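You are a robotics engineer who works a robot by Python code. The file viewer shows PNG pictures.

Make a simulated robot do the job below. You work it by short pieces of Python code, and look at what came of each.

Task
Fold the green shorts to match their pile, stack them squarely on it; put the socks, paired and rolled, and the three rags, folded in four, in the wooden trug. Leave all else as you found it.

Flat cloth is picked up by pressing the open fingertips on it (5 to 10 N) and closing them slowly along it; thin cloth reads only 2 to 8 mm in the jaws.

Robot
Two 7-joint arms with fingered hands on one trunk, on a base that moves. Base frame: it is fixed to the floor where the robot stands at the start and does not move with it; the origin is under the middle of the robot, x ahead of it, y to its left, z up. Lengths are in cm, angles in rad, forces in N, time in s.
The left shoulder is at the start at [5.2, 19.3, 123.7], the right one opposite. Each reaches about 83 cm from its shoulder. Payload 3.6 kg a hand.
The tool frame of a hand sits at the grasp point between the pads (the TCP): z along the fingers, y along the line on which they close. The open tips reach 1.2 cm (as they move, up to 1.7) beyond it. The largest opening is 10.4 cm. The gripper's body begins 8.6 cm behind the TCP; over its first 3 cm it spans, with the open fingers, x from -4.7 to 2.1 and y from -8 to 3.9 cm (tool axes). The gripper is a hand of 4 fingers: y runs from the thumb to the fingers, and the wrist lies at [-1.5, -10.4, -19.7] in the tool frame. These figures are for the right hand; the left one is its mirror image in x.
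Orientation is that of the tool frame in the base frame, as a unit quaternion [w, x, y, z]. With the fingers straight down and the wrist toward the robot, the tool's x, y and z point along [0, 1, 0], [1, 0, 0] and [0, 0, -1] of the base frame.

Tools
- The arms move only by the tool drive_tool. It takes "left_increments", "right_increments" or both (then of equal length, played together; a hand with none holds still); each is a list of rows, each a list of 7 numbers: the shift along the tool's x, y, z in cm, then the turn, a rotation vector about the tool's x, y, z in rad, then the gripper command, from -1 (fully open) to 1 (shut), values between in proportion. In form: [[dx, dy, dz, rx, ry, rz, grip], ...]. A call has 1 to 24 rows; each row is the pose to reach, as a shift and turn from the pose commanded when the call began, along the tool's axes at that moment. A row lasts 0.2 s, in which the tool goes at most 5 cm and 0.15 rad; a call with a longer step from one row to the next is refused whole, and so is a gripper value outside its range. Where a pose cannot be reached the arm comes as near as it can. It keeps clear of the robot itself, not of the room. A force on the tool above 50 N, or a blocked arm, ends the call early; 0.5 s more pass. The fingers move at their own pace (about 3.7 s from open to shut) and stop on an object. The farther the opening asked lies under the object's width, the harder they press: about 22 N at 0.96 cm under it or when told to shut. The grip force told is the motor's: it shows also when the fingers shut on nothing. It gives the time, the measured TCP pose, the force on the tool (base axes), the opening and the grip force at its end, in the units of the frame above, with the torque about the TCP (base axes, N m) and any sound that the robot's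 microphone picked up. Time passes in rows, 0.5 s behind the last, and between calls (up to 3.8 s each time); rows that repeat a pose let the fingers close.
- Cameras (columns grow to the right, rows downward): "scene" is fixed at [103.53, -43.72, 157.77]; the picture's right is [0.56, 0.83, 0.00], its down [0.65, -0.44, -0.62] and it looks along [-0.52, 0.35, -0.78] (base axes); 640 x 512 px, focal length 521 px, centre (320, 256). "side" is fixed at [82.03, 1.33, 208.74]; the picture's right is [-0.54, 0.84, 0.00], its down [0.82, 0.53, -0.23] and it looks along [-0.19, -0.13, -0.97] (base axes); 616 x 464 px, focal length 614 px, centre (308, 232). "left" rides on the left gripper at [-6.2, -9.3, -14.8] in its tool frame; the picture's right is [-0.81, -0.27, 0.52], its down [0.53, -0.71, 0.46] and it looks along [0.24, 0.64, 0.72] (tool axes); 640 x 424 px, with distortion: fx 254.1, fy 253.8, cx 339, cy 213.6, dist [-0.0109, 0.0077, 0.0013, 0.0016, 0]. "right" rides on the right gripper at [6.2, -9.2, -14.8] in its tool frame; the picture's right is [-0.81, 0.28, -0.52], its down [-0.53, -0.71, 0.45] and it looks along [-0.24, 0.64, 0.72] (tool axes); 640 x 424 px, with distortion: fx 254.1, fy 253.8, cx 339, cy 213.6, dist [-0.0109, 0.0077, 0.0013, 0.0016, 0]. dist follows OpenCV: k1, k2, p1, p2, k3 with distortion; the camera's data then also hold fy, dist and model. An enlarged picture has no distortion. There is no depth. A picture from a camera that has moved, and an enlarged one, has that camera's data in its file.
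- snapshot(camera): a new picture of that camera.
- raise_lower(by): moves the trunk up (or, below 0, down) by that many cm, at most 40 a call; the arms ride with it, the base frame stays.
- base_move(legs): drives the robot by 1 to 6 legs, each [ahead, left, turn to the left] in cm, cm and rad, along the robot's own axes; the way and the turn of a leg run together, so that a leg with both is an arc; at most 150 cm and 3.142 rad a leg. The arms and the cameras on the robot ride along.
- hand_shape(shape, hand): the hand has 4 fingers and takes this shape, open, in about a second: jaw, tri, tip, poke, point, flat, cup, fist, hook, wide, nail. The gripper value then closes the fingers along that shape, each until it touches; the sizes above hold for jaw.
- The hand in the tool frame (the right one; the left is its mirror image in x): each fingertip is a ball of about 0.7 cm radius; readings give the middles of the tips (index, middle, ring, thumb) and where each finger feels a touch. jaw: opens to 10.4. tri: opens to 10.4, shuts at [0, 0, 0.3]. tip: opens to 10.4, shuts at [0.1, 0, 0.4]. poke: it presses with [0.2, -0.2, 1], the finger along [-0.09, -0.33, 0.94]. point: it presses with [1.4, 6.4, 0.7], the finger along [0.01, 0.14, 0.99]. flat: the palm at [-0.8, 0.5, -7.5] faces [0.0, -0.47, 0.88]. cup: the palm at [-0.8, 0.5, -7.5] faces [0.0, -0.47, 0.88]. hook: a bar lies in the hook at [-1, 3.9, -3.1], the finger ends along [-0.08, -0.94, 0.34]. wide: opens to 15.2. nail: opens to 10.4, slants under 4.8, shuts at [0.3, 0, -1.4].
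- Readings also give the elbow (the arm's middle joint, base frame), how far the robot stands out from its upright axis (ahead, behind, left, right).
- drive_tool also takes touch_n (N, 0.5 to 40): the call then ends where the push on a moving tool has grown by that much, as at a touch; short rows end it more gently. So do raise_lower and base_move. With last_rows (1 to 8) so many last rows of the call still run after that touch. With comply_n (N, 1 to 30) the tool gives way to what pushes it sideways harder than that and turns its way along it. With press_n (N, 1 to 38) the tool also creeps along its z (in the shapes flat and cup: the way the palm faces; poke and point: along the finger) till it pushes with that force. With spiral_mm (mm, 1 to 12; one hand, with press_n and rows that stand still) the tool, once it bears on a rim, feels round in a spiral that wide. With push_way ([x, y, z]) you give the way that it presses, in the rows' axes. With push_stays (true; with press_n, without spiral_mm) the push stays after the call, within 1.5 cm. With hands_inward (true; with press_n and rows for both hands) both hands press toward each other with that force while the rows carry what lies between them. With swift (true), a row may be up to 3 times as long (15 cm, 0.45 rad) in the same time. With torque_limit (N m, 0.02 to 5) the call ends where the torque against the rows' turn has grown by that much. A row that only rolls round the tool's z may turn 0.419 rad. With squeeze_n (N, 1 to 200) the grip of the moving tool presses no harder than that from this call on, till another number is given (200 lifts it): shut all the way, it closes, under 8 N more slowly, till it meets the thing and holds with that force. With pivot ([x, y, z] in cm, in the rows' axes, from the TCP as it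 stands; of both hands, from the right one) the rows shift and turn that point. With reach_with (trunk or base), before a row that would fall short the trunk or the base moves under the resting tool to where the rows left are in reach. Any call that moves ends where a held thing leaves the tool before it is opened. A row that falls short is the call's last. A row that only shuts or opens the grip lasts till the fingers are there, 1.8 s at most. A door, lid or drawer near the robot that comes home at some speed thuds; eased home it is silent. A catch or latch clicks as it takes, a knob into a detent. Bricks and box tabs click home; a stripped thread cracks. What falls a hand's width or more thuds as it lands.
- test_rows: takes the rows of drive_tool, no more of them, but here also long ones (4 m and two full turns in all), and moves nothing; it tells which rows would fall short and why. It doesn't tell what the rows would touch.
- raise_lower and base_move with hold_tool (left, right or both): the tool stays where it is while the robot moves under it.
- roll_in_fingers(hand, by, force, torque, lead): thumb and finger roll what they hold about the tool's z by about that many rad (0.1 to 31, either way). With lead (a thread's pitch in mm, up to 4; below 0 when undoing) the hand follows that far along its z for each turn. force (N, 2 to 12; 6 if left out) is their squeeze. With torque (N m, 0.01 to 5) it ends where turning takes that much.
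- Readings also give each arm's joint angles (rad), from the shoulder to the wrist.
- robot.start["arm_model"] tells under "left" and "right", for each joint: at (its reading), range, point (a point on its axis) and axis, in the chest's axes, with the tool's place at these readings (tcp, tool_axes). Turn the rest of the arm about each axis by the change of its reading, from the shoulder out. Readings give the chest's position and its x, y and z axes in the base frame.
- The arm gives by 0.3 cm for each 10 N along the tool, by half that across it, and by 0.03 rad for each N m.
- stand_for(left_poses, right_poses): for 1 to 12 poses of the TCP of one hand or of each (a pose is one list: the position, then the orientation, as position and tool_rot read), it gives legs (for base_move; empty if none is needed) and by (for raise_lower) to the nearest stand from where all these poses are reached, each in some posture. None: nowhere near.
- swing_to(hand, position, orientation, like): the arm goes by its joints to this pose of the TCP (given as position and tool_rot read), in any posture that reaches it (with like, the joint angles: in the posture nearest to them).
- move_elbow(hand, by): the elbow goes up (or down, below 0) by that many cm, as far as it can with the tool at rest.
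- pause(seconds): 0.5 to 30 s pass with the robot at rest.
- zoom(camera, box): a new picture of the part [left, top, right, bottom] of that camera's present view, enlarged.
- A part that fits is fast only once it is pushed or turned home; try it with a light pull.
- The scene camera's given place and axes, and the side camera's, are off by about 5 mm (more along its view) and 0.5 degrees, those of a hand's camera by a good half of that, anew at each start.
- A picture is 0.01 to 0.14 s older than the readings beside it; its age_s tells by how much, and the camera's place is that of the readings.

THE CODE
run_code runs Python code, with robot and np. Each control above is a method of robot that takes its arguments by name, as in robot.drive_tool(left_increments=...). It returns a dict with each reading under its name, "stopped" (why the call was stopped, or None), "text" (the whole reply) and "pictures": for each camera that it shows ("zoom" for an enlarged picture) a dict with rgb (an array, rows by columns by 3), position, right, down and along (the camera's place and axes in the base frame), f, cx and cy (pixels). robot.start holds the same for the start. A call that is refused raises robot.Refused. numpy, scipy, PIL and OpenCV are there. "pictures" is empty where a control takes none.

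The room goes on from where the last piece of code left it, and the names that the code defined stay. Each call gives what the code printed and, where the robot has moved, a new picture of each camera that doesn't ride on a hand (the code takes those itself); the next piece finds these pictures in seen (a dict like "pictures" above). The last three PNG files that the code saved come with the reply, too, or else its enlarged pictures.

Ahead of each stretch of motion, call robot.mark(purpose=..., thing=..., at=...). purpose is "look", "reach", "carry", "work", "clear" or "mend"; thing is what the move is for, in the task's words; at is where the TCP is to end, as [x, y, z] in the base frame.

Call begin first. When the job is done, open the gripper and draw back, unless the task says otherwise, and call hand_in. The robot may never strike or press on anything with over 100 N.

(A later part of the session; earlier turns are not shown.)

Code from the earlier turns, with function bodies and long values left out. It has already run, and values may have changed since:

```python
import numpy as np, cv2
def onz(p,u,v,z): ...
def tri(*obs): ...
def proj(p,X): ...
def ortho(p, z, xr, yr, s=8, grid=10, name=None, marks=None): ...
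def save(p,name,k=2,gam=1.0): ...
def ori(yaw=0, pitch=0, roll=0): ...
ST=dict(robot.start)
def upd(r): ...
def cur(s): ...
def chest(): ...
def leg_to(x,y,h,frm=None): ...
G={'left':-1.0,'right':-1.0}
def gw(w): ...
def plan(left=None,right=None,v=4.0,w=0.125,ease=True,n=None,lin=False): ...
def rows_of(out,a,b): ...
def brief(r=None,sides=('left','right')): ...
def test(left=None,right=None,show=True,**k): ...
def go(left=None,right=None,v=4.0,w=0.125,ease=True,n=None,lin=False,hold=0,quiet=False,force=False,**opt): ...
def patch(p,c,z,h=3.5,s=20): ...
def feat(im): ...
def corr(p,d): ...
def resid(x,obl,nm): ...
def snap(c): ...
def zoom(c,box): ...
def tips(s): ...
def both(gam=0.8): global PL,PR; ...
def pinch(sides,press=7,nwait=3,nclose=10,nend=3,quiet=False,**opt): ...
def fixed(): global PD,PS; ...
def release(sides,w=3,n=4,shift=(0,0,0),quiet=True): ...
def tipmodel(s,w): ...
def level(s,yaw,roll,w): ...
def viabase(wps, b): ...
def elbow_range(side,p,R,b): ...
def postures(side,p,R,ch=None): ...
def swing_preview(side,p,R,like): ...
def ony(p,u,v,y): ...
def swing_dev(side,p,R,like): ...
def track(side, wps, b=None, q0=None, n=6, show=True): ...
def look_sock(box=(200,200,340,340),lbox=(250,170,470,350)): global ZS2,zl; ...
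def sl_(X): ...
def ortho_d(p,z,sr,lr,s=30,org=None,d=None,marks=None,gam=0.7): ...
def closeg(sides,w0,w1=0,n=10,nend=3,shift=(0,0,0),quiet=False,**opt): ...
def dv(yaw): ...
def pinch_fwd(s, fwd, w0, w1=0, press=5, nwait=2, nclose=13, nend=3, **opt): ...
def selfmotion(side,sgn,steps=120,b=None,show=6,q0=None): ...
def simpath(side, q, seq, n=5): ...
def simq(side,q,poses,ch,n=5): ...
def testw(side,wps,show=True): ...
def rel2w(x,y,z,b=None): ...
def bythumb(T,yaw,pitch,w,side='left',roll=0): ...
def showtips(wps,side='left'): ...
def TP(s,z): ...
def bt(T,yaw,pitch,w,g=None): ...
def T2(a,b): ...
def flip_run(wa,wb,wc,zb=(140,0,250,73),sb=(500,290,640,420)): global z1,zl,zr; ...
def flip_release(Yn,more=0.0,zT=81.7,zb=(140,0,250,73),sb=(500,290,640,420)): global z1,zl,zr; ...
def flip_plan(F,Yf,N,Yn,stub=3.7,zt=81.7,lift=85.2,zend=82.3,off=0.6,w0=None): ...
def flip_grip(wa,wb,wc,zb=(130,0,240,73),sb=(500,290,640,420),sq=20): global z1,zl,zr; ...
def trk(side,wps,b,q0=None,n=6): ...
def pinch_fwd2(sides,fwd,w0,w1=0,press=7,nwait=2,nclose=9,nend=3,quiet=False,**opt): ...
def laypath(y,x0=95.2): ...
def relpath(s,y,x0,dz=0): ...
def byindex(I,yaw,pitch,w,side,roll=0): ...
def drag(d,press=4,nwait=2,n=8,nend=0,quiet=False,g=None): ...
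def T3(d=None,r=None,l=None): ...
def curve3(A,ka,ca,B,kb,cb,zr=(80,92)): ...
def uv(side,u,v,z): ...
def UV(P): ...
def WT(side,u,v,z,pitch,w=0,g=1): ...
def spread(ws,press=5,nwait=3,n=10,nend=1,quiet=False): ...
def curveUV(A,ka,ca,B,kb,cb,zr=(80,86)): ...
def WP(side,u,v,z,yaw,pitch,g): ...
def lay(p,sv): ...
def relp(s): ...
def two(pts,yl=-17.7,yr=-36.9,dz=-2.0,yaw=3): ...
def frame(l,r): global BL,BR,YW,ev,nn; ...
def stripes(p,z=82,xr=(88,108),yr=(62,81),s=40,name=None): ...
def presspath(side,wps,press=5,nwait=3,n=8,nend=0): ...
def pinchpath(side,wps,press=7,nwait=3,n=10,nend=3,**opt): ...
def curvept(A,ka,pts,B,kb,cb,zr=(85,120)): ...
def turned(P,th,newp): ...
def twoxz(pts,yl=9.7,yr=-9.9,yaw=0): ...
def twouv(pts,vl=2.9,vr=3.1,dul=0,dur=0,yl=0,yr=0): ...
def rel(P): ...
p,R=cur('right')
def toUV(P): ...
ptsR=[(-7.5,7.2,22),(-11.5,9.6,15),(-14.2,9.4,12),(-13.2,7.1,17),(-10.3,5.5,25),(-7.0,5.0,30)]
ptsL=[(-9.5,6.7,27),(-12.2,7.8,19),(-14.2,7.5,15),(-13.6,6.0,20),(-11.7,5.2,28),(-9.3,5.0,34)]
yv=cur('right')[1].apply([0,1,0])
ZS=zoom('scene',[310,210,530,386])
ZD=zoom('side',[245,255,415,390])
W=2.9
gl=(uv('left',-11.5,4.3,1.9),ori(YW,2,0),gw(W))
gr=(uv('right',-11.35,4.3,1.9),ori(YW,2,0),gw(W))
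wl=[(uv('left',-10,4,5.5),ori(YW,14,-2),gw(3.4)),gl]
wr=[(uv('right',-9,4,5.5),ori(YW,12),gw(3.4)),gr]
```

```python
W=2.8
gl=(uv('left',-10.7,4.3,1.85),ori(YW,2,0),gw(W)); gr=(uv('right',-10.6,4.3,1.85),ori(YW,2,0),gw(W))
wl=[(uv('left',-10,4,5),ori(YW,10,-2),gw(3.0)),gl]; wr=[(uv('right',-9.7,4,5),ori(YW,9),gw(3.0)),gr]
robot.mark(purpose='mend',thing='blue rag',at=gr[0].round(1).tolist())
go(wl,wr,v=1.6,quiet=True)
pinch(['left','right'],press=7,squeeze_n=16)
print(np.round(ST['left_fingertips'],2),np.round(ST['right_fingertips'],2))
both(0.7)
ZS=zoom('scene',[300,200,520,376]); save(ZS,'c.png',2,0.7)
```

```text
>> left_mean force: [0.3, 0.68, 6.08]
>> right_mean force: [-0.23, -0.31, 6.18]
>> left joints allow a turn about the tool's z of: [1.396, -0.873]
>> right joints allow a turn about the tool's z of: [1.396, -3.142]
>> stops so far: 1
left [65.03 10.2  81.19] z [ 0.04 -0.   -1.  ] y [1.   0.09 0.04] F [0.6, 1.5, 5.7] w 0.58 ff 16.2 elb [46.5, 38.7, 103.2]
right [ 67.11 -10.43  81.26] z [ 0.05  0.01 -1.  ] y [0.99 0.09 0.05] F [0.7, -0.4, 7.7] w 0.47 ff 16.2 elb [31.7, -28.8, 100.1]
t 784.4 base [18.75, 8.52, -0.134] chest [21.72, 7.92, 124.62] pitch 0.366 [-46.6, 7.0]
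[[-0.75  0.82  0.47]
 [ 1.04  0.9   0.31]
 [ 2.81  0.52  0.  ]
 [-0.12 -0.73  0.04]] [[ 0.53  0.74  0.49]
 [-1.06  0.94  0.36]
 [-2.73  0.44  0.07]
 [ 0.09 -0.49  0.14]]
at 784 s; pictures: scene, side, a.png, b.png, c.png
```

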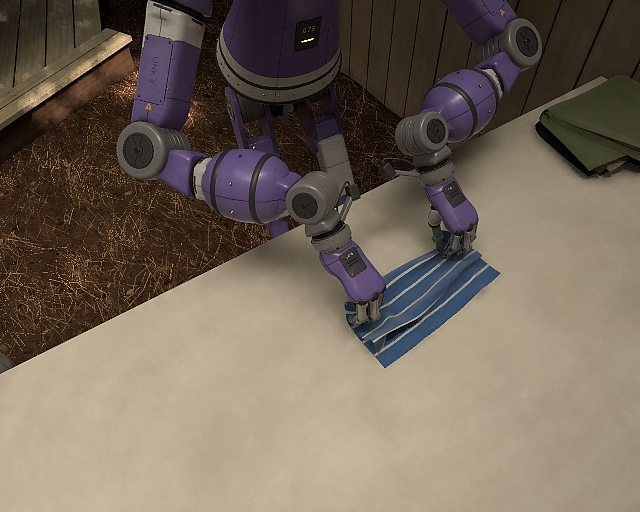

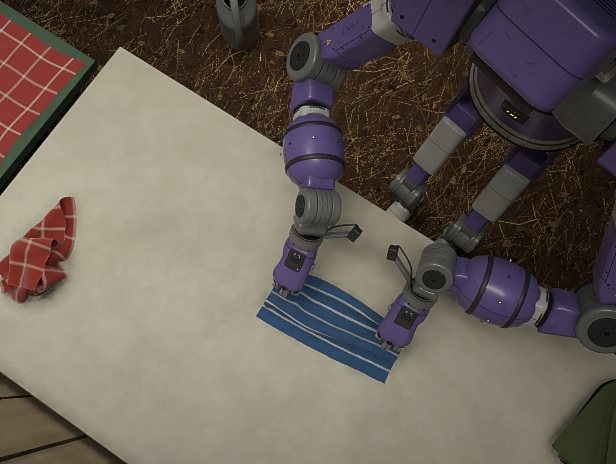

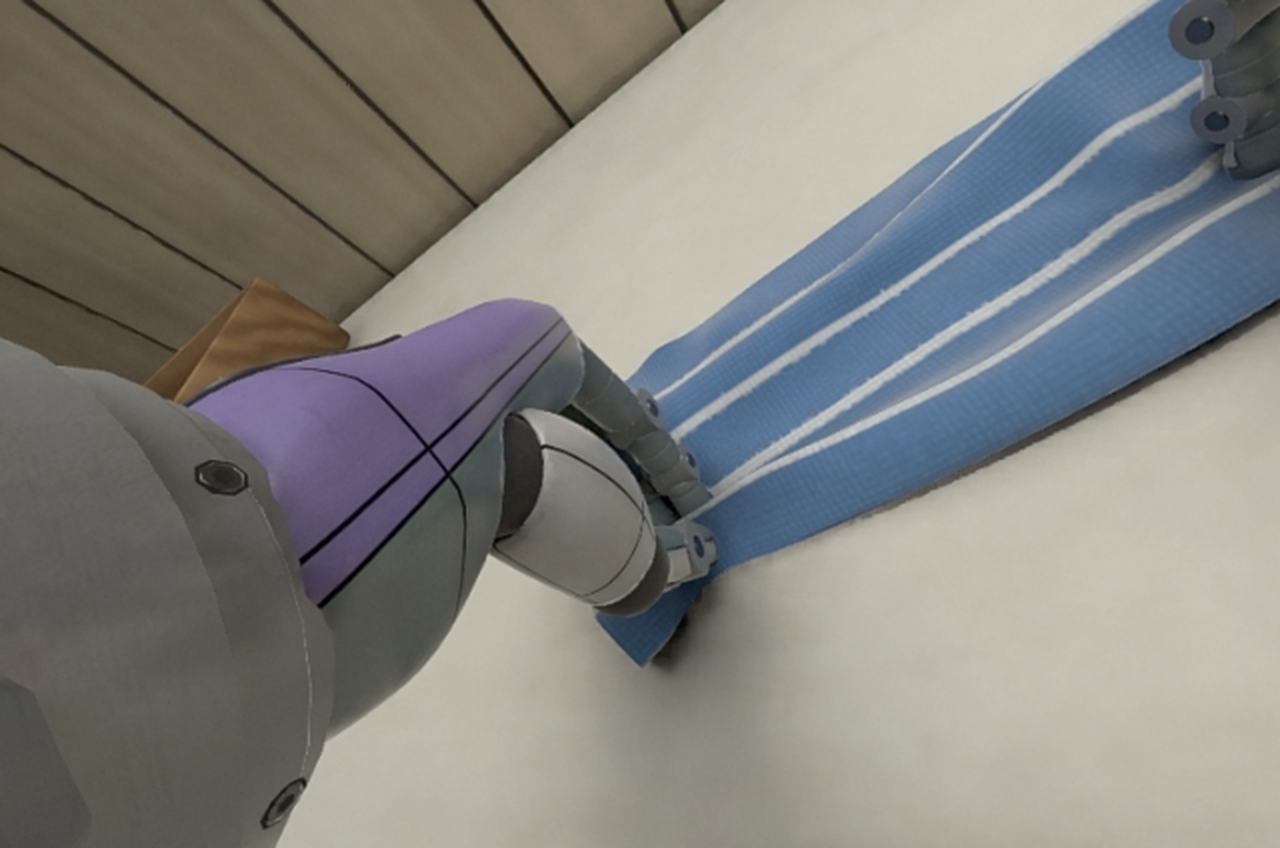

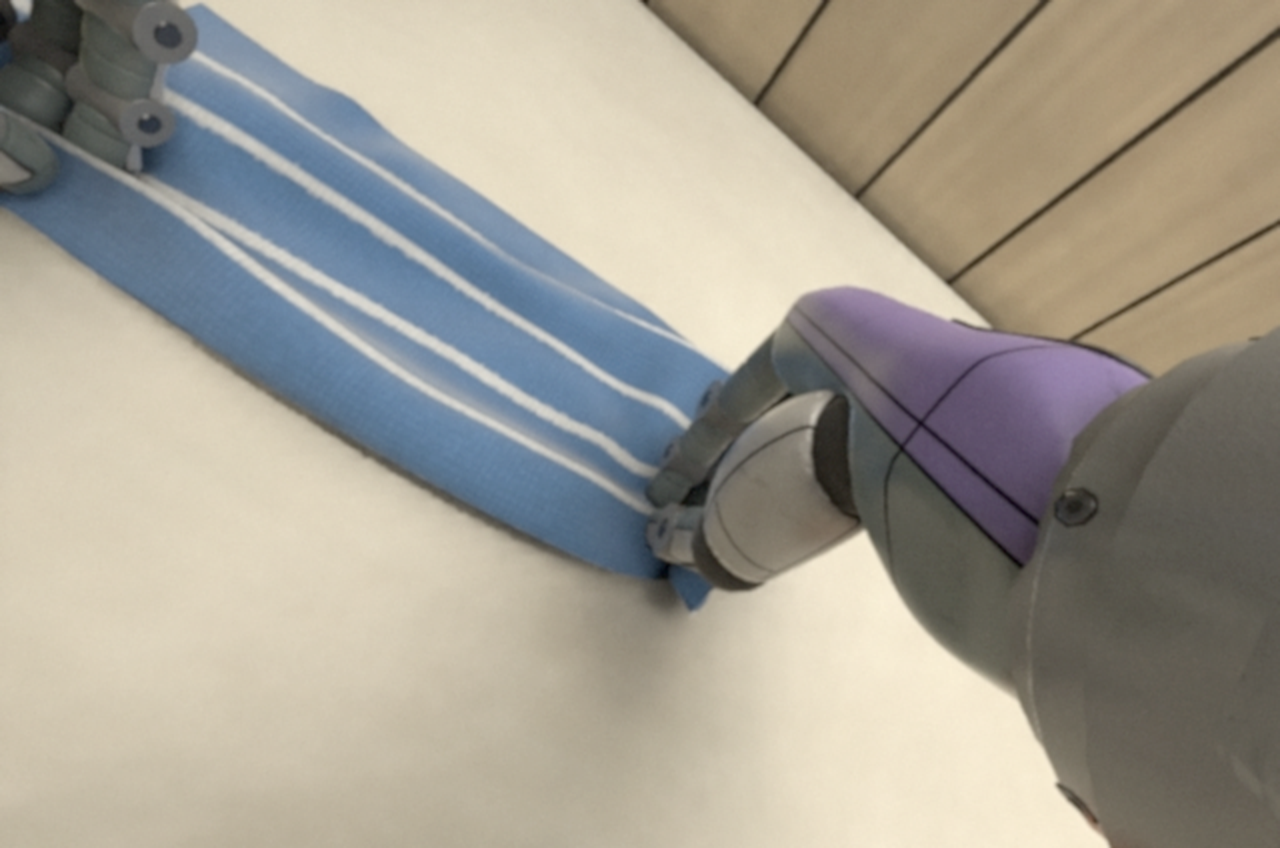

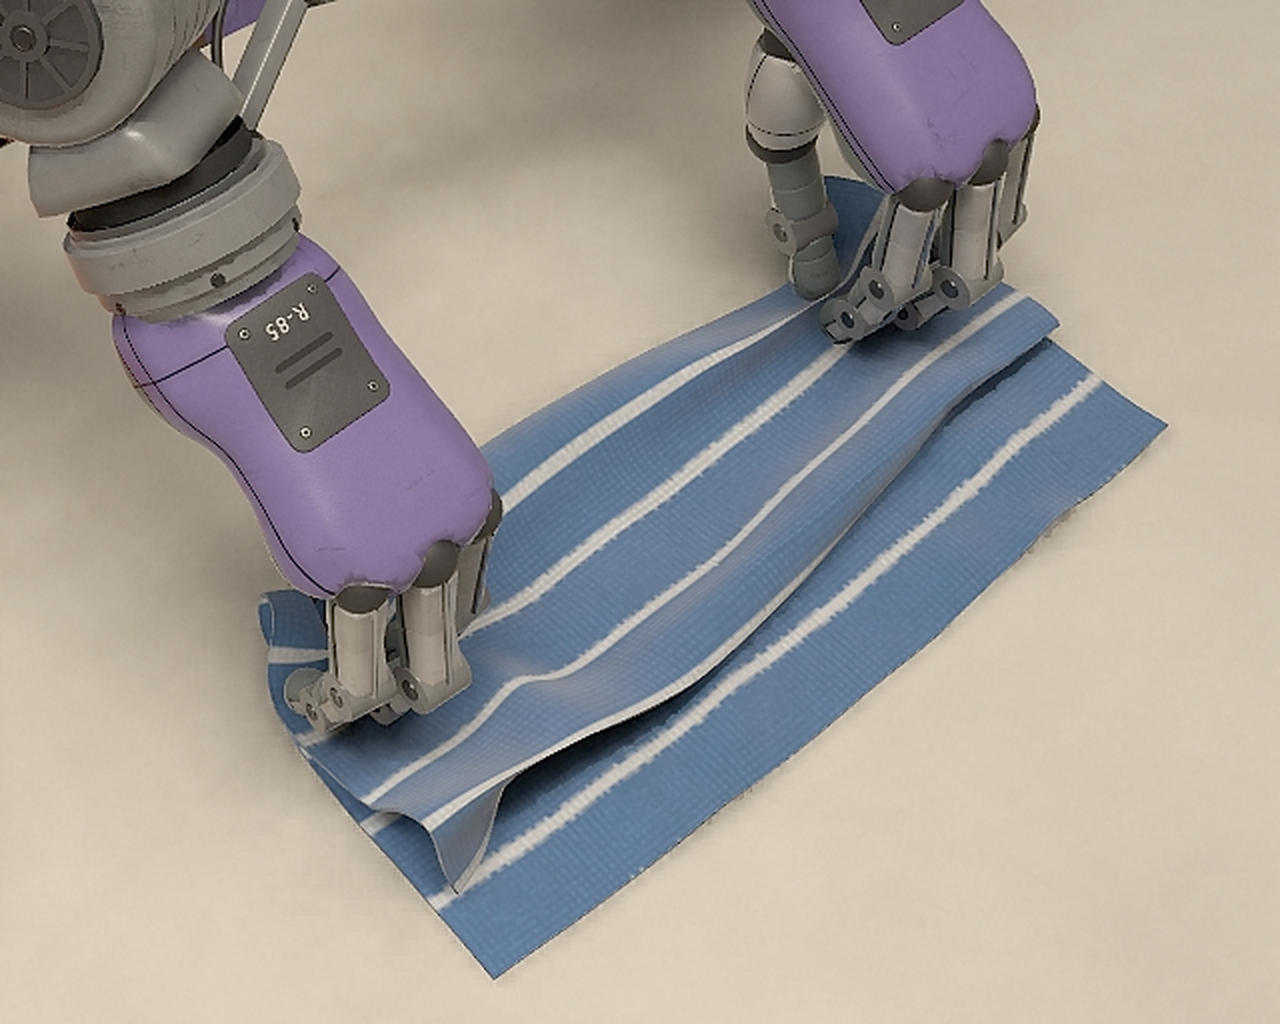

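```python
import inspect
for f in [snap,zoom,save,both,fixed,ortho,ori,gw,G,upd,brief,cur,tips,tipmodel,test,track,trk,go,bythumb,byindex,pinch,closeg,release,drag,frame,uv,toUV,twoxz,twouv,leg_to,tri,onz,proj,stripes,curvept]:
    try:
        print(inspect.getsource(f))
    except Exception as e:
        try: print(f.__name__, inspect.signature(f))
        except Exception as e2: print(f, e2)
PL,PR=both()
p=zoom('side',[200,150,440,400]); save(p,'c.png')
```

```text
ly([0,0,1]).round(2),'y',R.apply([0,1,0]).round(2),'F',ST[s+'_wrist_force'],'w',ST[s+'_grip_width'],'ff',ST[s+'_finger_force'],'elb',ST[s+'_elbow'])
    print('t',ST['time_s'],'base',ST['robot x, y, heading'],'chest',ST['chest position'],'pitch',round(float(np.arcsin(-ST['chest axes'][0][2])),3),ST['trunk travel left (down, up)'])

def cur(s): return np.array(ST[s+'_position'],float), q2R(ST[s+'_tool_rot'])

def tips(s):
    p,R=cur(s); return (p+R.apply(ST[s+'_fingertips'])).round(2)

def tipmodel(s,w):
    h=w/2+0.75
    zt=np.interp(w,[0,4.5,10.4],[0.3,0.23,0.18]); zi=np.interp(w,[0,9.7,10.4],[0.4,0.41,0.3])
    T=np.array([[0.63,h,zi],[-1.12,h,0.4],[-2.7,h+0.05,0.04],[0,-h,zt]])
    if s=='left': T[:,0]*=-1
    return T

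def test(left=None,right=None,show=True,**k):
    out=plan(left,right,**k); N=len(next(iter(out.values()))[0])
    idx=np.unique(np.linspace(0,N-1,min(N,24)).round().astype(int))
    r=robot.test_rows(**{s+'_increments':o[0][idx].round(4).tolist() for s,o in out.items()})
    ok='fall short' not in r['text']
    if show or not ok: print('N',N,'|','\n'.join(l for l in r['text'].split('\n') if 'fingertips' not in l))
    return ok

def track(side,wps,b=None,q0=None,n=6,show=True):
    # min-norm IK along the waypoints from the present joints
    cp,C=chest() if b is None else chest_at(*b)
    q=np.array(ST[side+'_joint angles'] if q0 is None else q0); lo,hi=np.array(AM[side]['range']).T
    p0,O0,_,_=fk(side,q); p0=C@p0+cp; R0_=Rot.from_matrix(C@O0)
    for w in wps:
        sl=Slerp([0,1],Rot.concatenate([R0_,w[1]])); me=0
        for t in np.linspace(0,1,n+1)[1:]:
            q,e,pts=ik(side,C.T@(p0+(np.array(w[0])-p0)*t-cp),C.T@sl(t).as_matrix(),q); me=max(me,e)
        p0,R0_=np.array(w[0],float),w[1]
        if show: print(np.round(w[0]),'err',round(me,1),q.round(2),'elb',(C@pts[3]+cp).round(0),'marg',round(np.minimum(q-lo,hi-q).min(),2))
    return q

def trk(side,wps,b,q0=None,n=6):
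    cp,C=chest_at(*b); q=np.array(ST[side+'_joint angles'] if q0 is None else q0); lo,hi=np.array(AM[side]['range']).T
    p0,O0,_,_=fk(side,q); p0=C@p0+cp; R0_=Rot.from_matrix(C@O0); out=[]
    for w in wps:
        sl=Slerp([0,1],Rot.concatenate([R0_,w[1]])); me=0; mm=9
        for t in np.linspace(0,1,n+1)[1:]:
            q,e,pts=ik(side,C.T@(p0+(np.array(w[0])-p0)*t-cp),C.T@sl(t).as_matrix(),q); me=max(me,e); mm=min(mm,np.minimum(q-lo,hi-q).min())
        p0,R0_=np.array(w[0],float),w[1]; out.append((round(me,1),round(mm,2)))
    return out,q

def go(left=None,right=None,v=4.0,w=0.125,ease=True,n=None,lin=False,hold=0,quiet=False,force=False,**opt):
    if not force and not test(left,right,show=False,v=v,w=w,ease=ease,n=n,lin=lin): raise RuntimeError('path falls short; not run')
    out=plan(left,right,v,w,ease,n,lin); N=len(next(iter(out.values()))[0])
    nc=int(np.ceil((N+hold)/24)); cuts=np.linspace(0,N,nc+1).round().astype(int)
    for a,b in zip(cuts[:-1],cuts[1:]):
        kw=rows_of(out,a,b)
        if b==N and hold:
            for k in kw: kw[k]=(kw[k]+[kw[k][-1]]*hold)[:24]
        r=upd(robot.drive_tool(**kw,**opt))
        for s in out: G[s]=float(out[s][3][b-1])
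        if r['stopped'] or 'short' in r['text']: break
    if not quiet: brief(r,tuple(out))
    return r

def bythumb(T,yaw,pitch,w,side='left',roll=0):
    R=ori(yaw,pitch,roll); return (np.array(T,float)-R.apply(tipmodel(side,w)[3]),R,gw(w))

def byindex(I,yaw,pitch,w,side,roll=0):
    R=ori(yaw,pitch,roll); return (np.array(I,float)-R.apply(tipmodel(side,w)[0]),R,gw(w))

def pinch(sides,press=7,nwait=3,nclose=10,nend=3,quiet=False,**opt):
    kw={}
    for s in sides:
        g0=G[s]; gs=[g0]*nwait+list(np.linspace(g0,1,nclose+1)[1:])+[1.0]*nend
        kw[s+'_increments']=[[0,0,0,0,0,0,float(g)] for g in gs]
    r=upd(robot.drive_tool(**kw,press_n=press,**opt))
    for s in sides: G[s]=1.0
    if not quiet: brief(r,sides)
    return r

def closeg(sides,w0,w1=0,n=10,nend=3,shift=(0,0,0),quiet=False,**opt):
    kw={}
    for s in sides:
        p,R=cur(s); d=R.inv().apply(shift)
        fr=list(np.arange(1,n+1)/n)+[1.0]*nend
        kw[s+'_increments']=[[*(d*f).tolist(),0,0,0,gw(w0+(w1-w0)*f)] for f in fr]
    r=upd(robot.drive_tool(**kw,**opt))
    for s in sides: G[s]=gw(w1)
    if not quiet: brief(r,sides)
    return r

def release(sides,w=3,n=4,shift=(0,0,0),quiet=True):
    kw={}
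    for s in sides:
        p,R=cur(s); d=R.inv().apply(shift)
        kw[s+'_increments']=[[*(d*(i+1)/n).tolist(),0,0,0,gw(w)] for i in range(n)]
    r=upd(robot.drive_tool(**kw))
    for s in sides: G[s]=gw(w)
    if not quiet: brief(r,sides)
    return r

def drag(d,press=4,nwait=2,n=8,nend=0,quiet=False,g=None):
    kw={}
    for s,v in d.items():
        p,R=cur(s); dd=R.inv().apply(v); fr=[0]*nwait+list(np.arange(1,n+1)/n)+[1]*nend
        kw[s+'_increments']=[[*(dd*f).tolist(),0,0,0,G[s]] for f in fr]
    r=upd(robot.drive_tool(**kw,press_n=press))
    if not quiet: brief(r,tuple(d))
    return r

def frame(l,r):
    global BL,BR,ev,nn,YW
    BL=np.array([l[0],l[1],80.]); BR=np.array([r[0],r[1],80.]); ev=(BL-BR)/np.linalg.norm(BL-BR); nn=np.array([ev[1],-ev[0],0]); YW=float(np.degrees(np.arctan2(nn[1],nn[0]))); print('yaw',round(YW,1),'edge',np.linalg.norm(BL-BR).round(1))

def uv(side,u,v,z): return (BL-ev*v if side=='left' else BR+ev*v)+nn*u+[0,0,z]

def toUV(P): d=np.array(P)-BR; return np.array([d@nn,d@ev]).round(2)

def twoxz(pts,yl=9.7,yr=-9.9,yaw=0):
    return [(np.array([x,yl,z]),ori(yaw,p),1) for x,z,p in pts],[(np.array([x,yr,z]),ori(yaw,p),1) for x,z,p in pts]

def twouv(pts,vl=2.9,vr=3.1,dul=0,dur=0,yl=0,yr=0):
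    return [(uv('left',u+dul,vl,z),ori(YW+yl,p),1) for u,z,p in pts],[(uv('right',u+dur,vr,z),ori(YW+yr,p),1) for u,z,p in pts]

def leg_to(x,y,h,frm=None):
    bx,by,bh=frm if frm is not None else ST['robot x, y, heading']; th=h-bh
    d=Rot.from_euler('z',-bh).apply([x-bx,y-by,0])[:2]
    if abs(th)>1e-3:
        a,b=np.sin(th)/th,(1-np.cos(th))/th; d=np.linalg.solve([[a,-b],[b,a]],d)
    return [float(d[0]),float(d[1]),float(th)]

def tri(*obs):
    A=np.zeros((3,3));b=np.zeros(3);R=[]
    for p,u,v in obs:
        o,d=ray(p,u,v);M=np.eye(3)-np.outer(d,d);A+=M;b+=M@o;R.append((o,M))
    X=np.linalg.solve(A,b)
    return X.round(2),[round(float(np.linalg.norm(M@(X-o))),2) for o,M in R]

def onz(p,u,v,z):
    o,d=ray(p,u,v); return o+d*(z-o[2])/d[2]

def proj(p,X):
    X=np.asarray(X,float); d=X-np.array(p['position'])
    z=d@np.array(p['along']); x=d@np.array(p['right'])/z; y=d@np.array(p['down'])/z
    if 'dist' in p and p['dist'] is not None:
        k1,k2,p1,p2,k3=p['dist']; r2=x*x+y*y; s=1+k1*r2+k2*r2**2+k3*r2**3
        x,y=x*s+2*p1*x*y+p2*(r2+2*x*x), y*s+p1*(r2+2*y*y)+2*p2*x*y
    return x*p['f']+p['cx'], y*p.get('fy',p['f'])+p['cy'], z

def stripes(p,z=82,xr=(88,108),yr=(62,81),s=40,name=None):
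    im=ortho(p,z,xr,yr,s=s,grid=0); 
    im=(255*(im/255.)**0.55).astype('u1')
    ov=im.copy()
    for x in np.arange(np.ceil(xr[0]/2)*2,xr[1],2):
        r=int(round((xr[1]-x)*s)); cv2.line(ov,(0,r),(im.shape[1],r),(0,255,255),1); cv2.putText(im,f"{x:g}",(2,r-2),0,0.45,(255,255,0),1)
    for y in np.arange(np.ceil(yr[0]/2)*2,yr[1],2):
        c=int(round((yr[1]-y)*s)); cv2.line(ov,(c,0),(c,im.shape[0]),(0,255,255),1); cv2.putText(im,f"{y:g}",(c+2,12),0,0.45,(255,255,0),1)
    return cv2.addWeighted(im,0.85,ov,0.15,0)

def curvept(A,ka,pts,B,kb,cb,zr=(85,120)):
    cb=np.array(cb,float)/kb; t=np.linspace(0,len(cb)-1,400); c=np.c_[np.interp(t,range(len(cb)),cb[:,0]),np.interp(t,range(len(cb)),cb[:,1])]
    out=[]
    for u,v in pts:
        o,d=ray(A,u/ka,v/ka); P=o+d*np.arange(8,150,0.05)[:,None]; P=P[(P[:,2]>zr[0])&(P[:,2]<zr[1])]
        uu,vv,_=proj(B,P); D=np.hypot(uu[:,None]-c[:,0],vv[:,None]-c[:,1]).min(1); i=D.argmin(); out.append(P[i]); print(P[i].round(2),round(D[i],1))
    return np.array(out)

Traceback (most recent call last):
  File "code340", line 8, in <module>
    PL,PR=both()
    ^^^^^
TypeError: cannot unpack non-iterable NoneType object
at 784 s; pictures: a.png, b.png
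```

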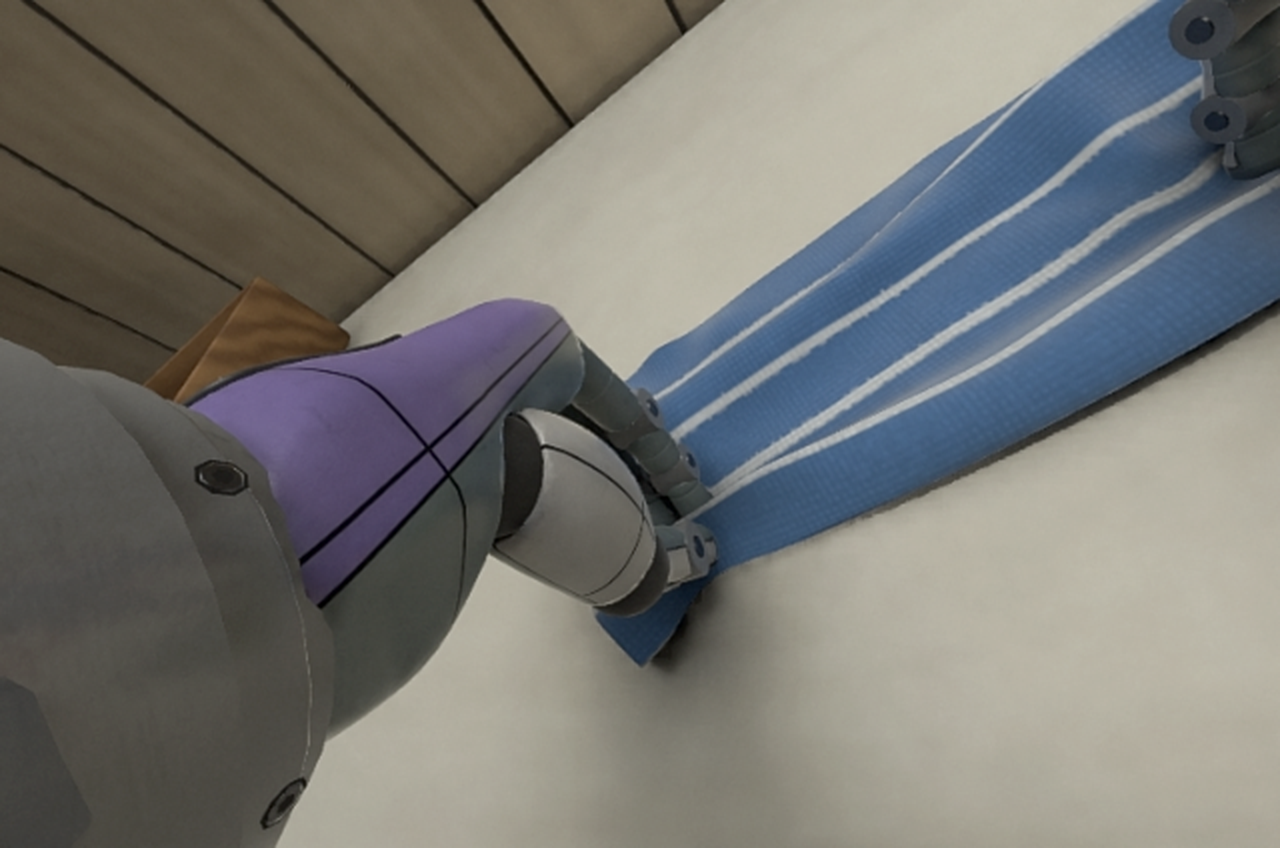

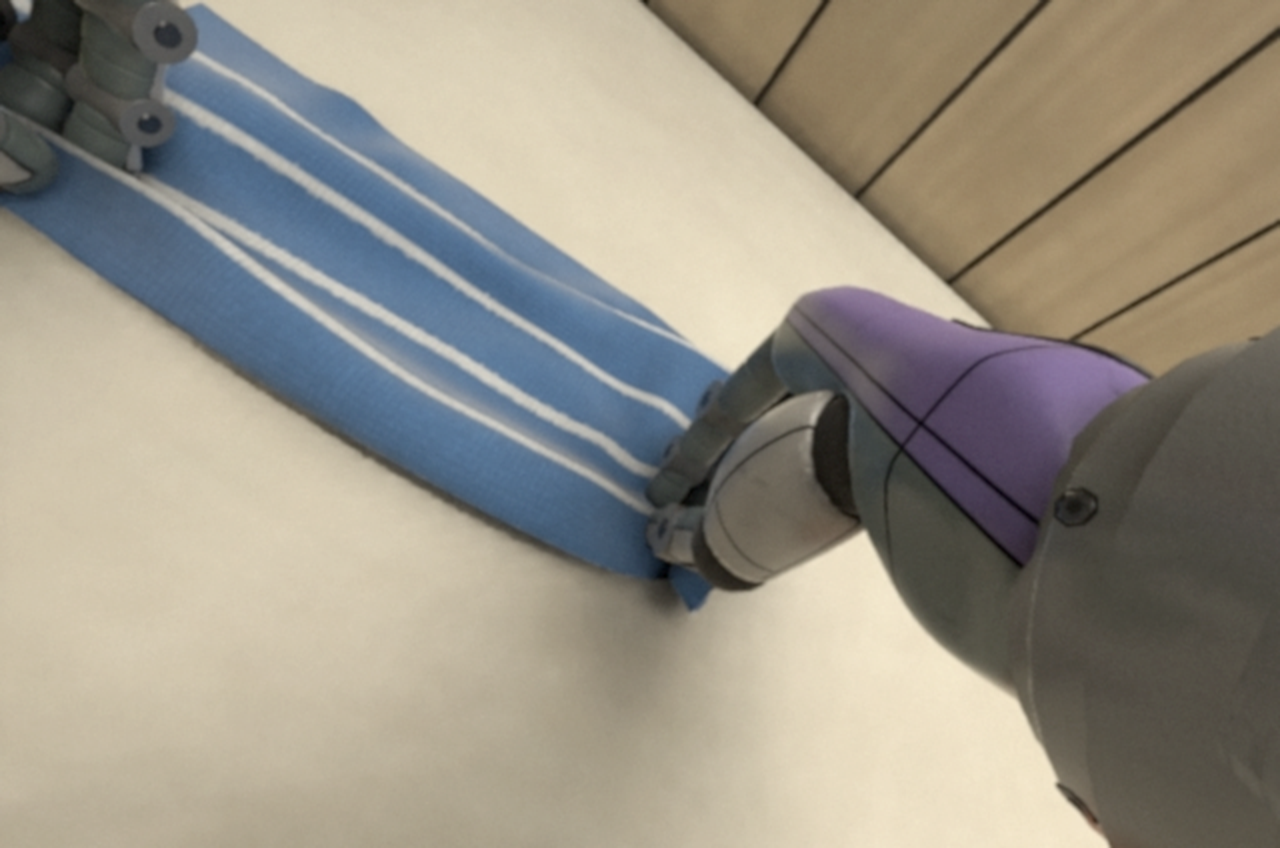

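```python
fixed()
brief(ST,('left','right')) if False else None
print(cur('left')[0],cur('right')[0],G)
```

```text
[65.03 10.2  81.19] [ 67.11 -10.43  81.26] {'left': 1.0, 'right': 1.0}
at 784 s; pictures: none, as the robot has not moved
```

```python
p=zoom('side',[200,130,420,330]); save(p,'a.png',1.5)
print(p['rgb'].shape)
save(PS,'b.png',2)
u,v,_=proj(PS,[70,0,82]); print(u,v)
p=zoom('scene',[u-110,v-100,u+110,v+100]); save(p,'c.png',1.5)
```

```text
(464, 616, 3)
419.62348457796764 289.0763969341804
at 784 s; pictures: a.png, b.png, c.png
```

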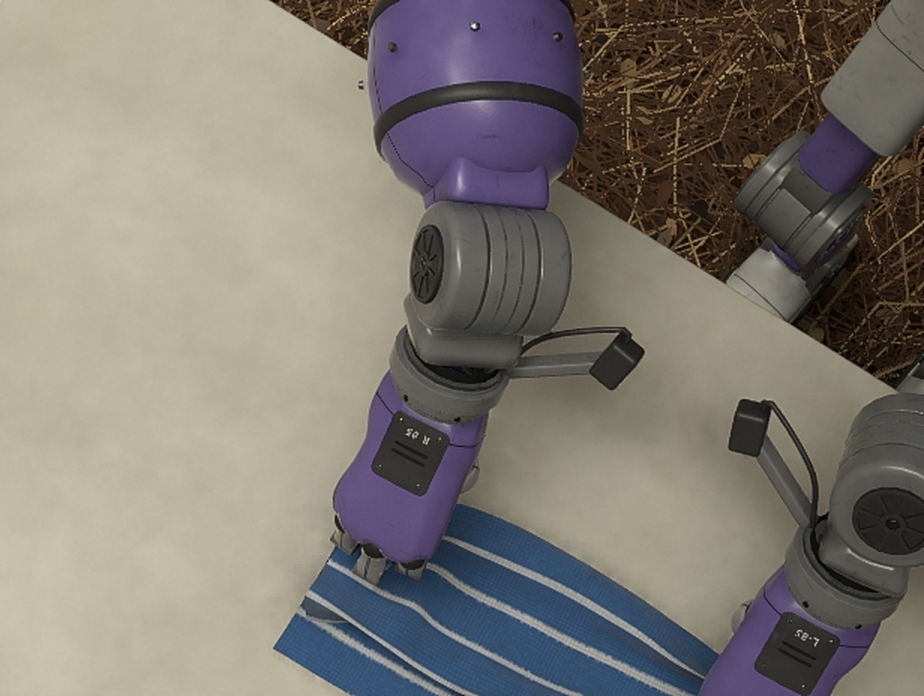

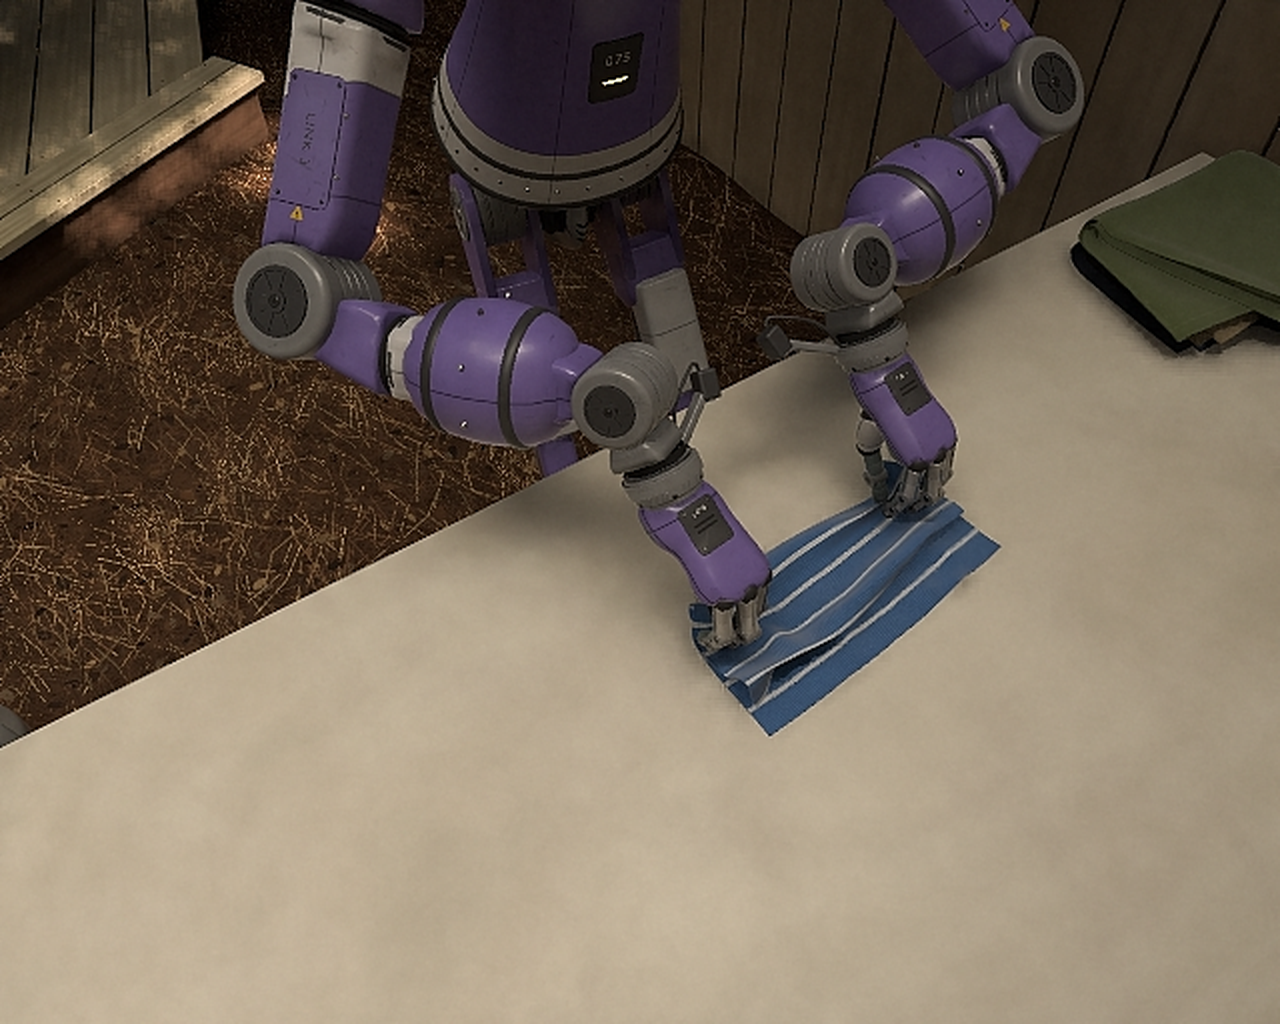

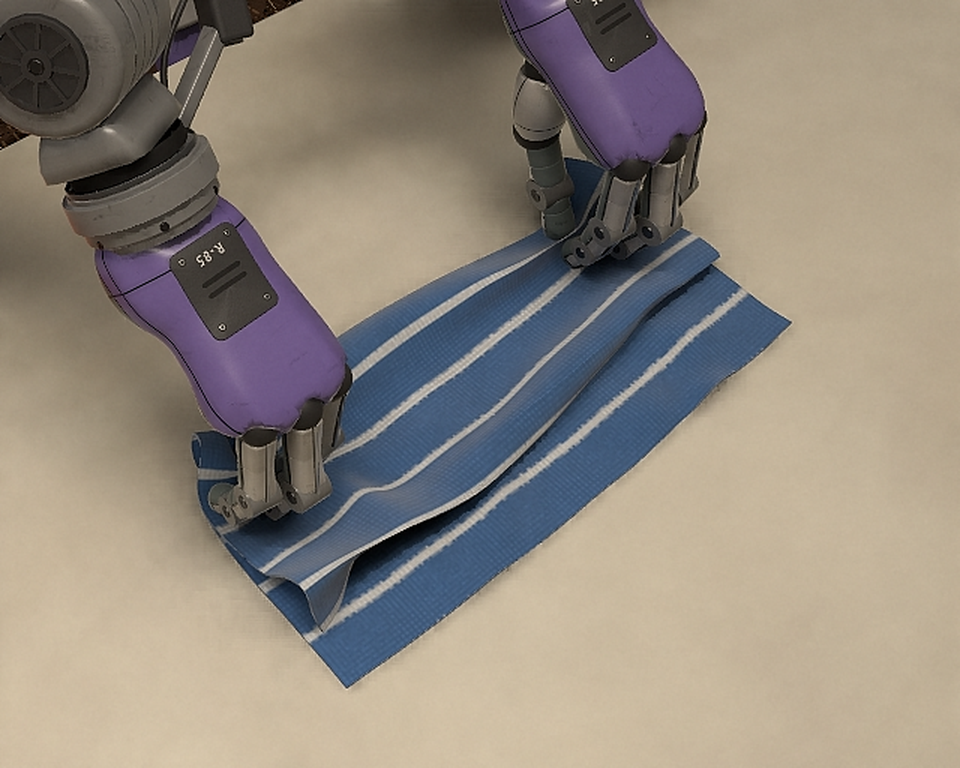

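```python
print(toUV(cur('left')[0]),toUV(cur('right')[0]))
L,R=twouv([(-10.3,3.5,3),(-8,8,5),(-5,11,6)],vl=4.3,vr=4.2)
robot.mark(purpose='mend',thing='blue rag',at=L[-1][0].round(1).tolist())
go(L,R,v=2.2)
both()
u,v,_=proj(PS,[73,0,85]); p=zoom('scene',[u-110,v-100,u+110,v+100]); save(p,'c.png',1.5)
```

```text
[-10.63  25.06] [-10.44   4.32]
>> left joints allow a turn about the tool's z of: [4.014, -1.571]
>> right joints allow a turn about the tool's z of: [1.396, -2.269]
>> stops so far: 1
left [70.61 10.64 90.56] z [ 0.1   0.02 -1.  ] y [0.99 0.09 0.1 ] F [0.4, -0.4, -0.4] w 0.49 ff 16.1 elb [49.8, 38.41, 106.9]
right [ 72.54 -10.03  90.57] z [ 0.09  0.   -1.  ] y [0.99 0.09 0.09] F [0.1, 0.4, -0.1] w 0.22 ff 16.2 elb [37.0, -28.0, 102.6]
t 786.8 base [18.75, 8.52, -0.134] chest [21.79, 7.9, 124.65] pitch 0.366 [-46.6, 7.0]
at 787 s; pictures: scene, side, a.png, b.png, c.png
```

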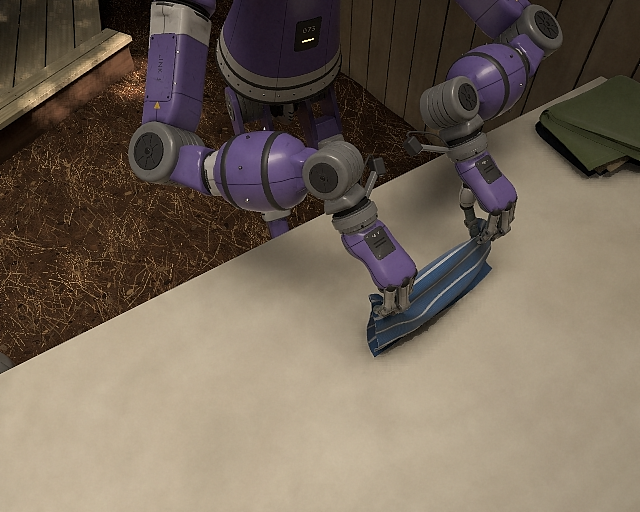

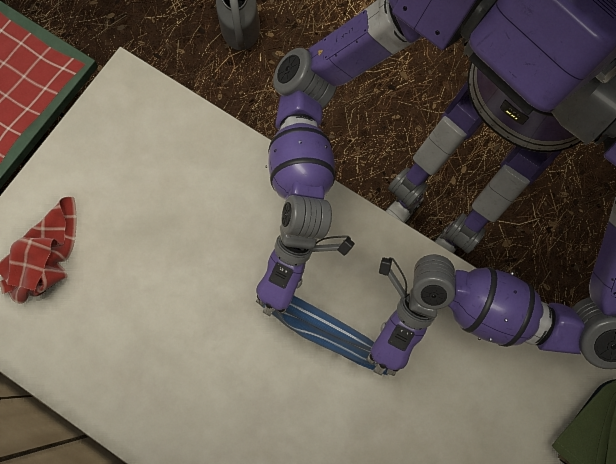

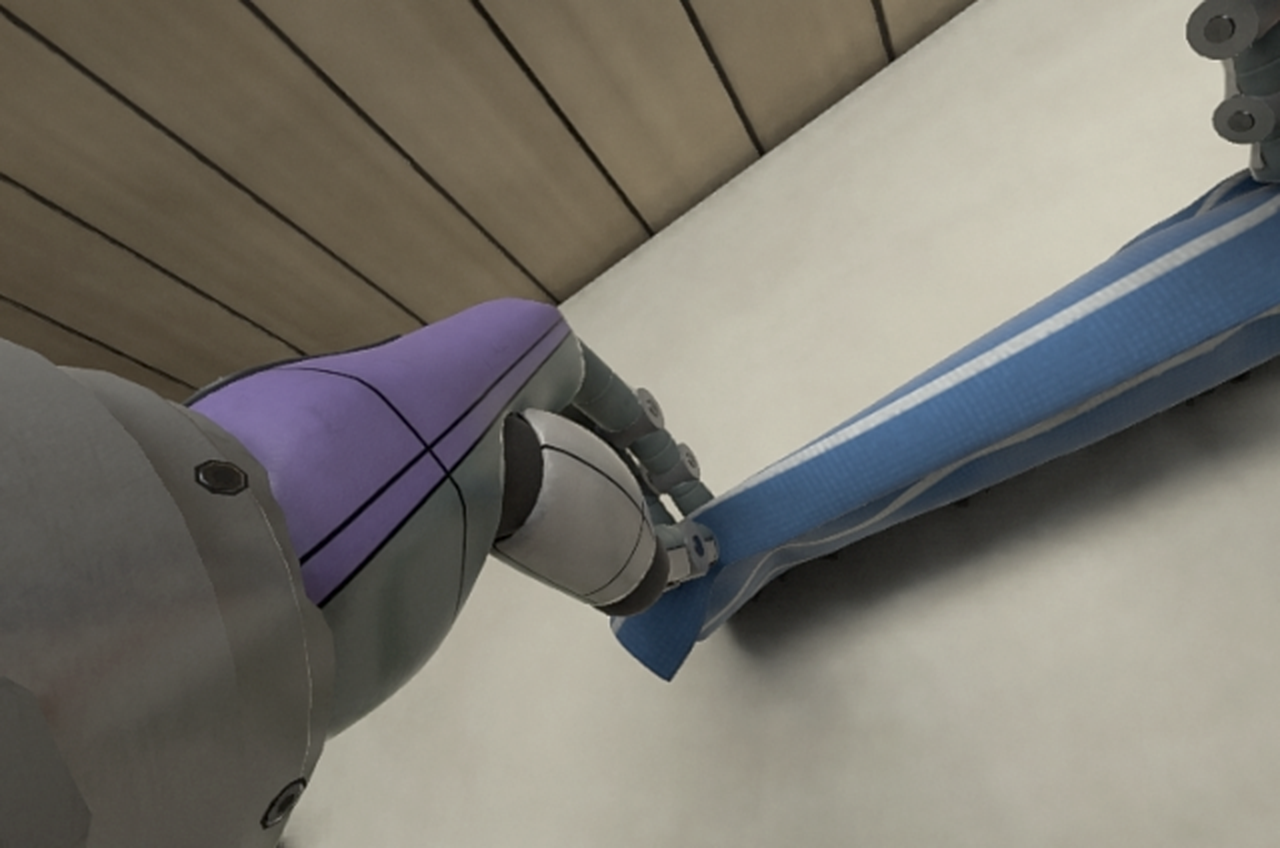

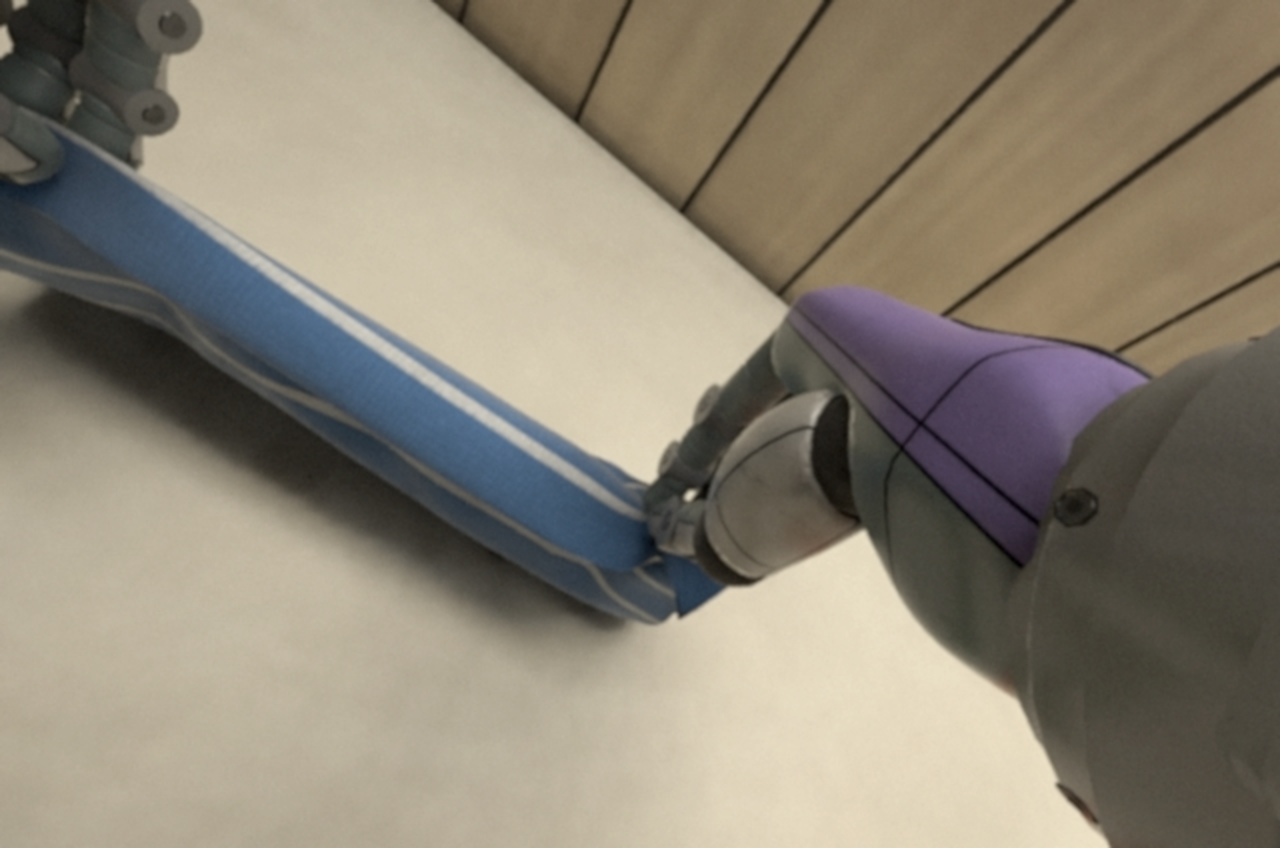

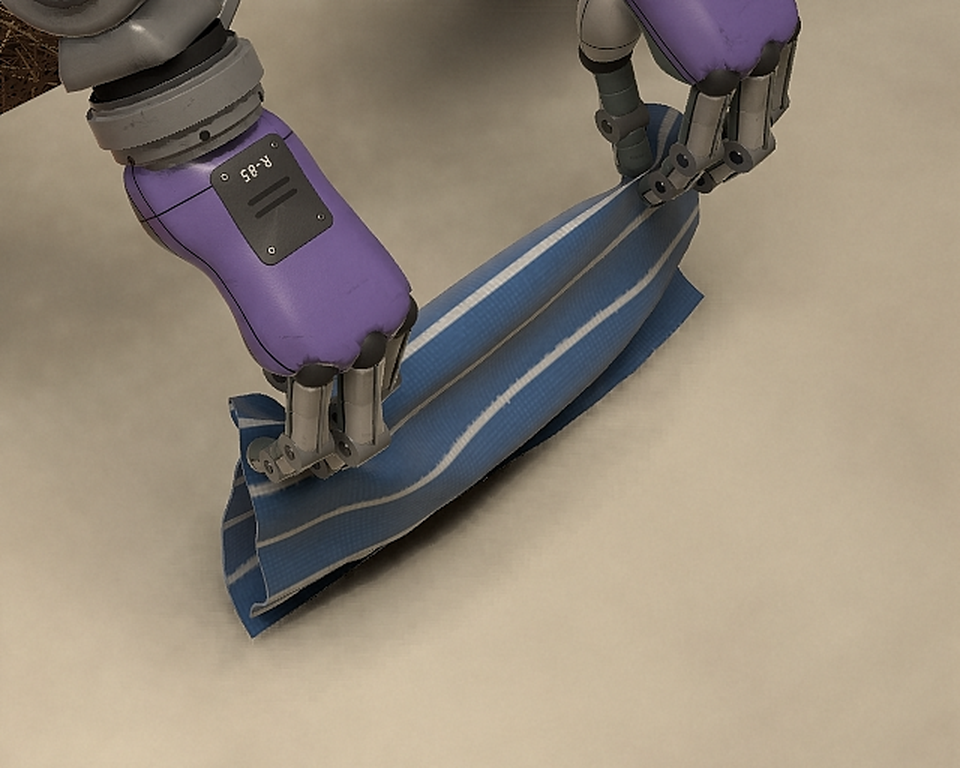

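```python
L,R=twouv([(-2,15,6),(4,17,6)],vl=4.3,vr=4.2)
robot.mark(purpose='mend',thing='blue rag',at=L[-1][0].round(1).tolist())
go(L,R,v=2.5)
both()
u,v,_=proj(PS,[80,0,90]); p=zoom('scene',[u-110,v-100,u+110,v+100]); save(p,'c.png',1.5); ZS=p
```

```text
>> left joints allow a turn about the tool's z of: [2.269, -1.92]
>> right joints allow a turn about the tool's z of: [1.396, -1.396]
>> stops so far: 1
left [79.55 11.48 97.06] z [ 0.11  0.01 -0.99] y [0.99 0.09 0.11] F [0.1, -0.6, 0.0] w 0.49 ff 16.4 elb [52.9, 36.8, 110.9]
right [81.52 -9.24 97.01] z [ 0.11  0.01 -0.99] y [0.99 0.09 0.11] F [0.0, 0.7, -0.1] w 0.2 ff 15.9 elb [44.3, -23.9, 107.0]
t 788.5 base [18.75, 8.52, -0.134] chest [21.81, 7.89, 124.61] pitch 0.367 [-46.6, 7.0]
at 790 s; pictures: scene, side, a.png, b.png, c.png
```

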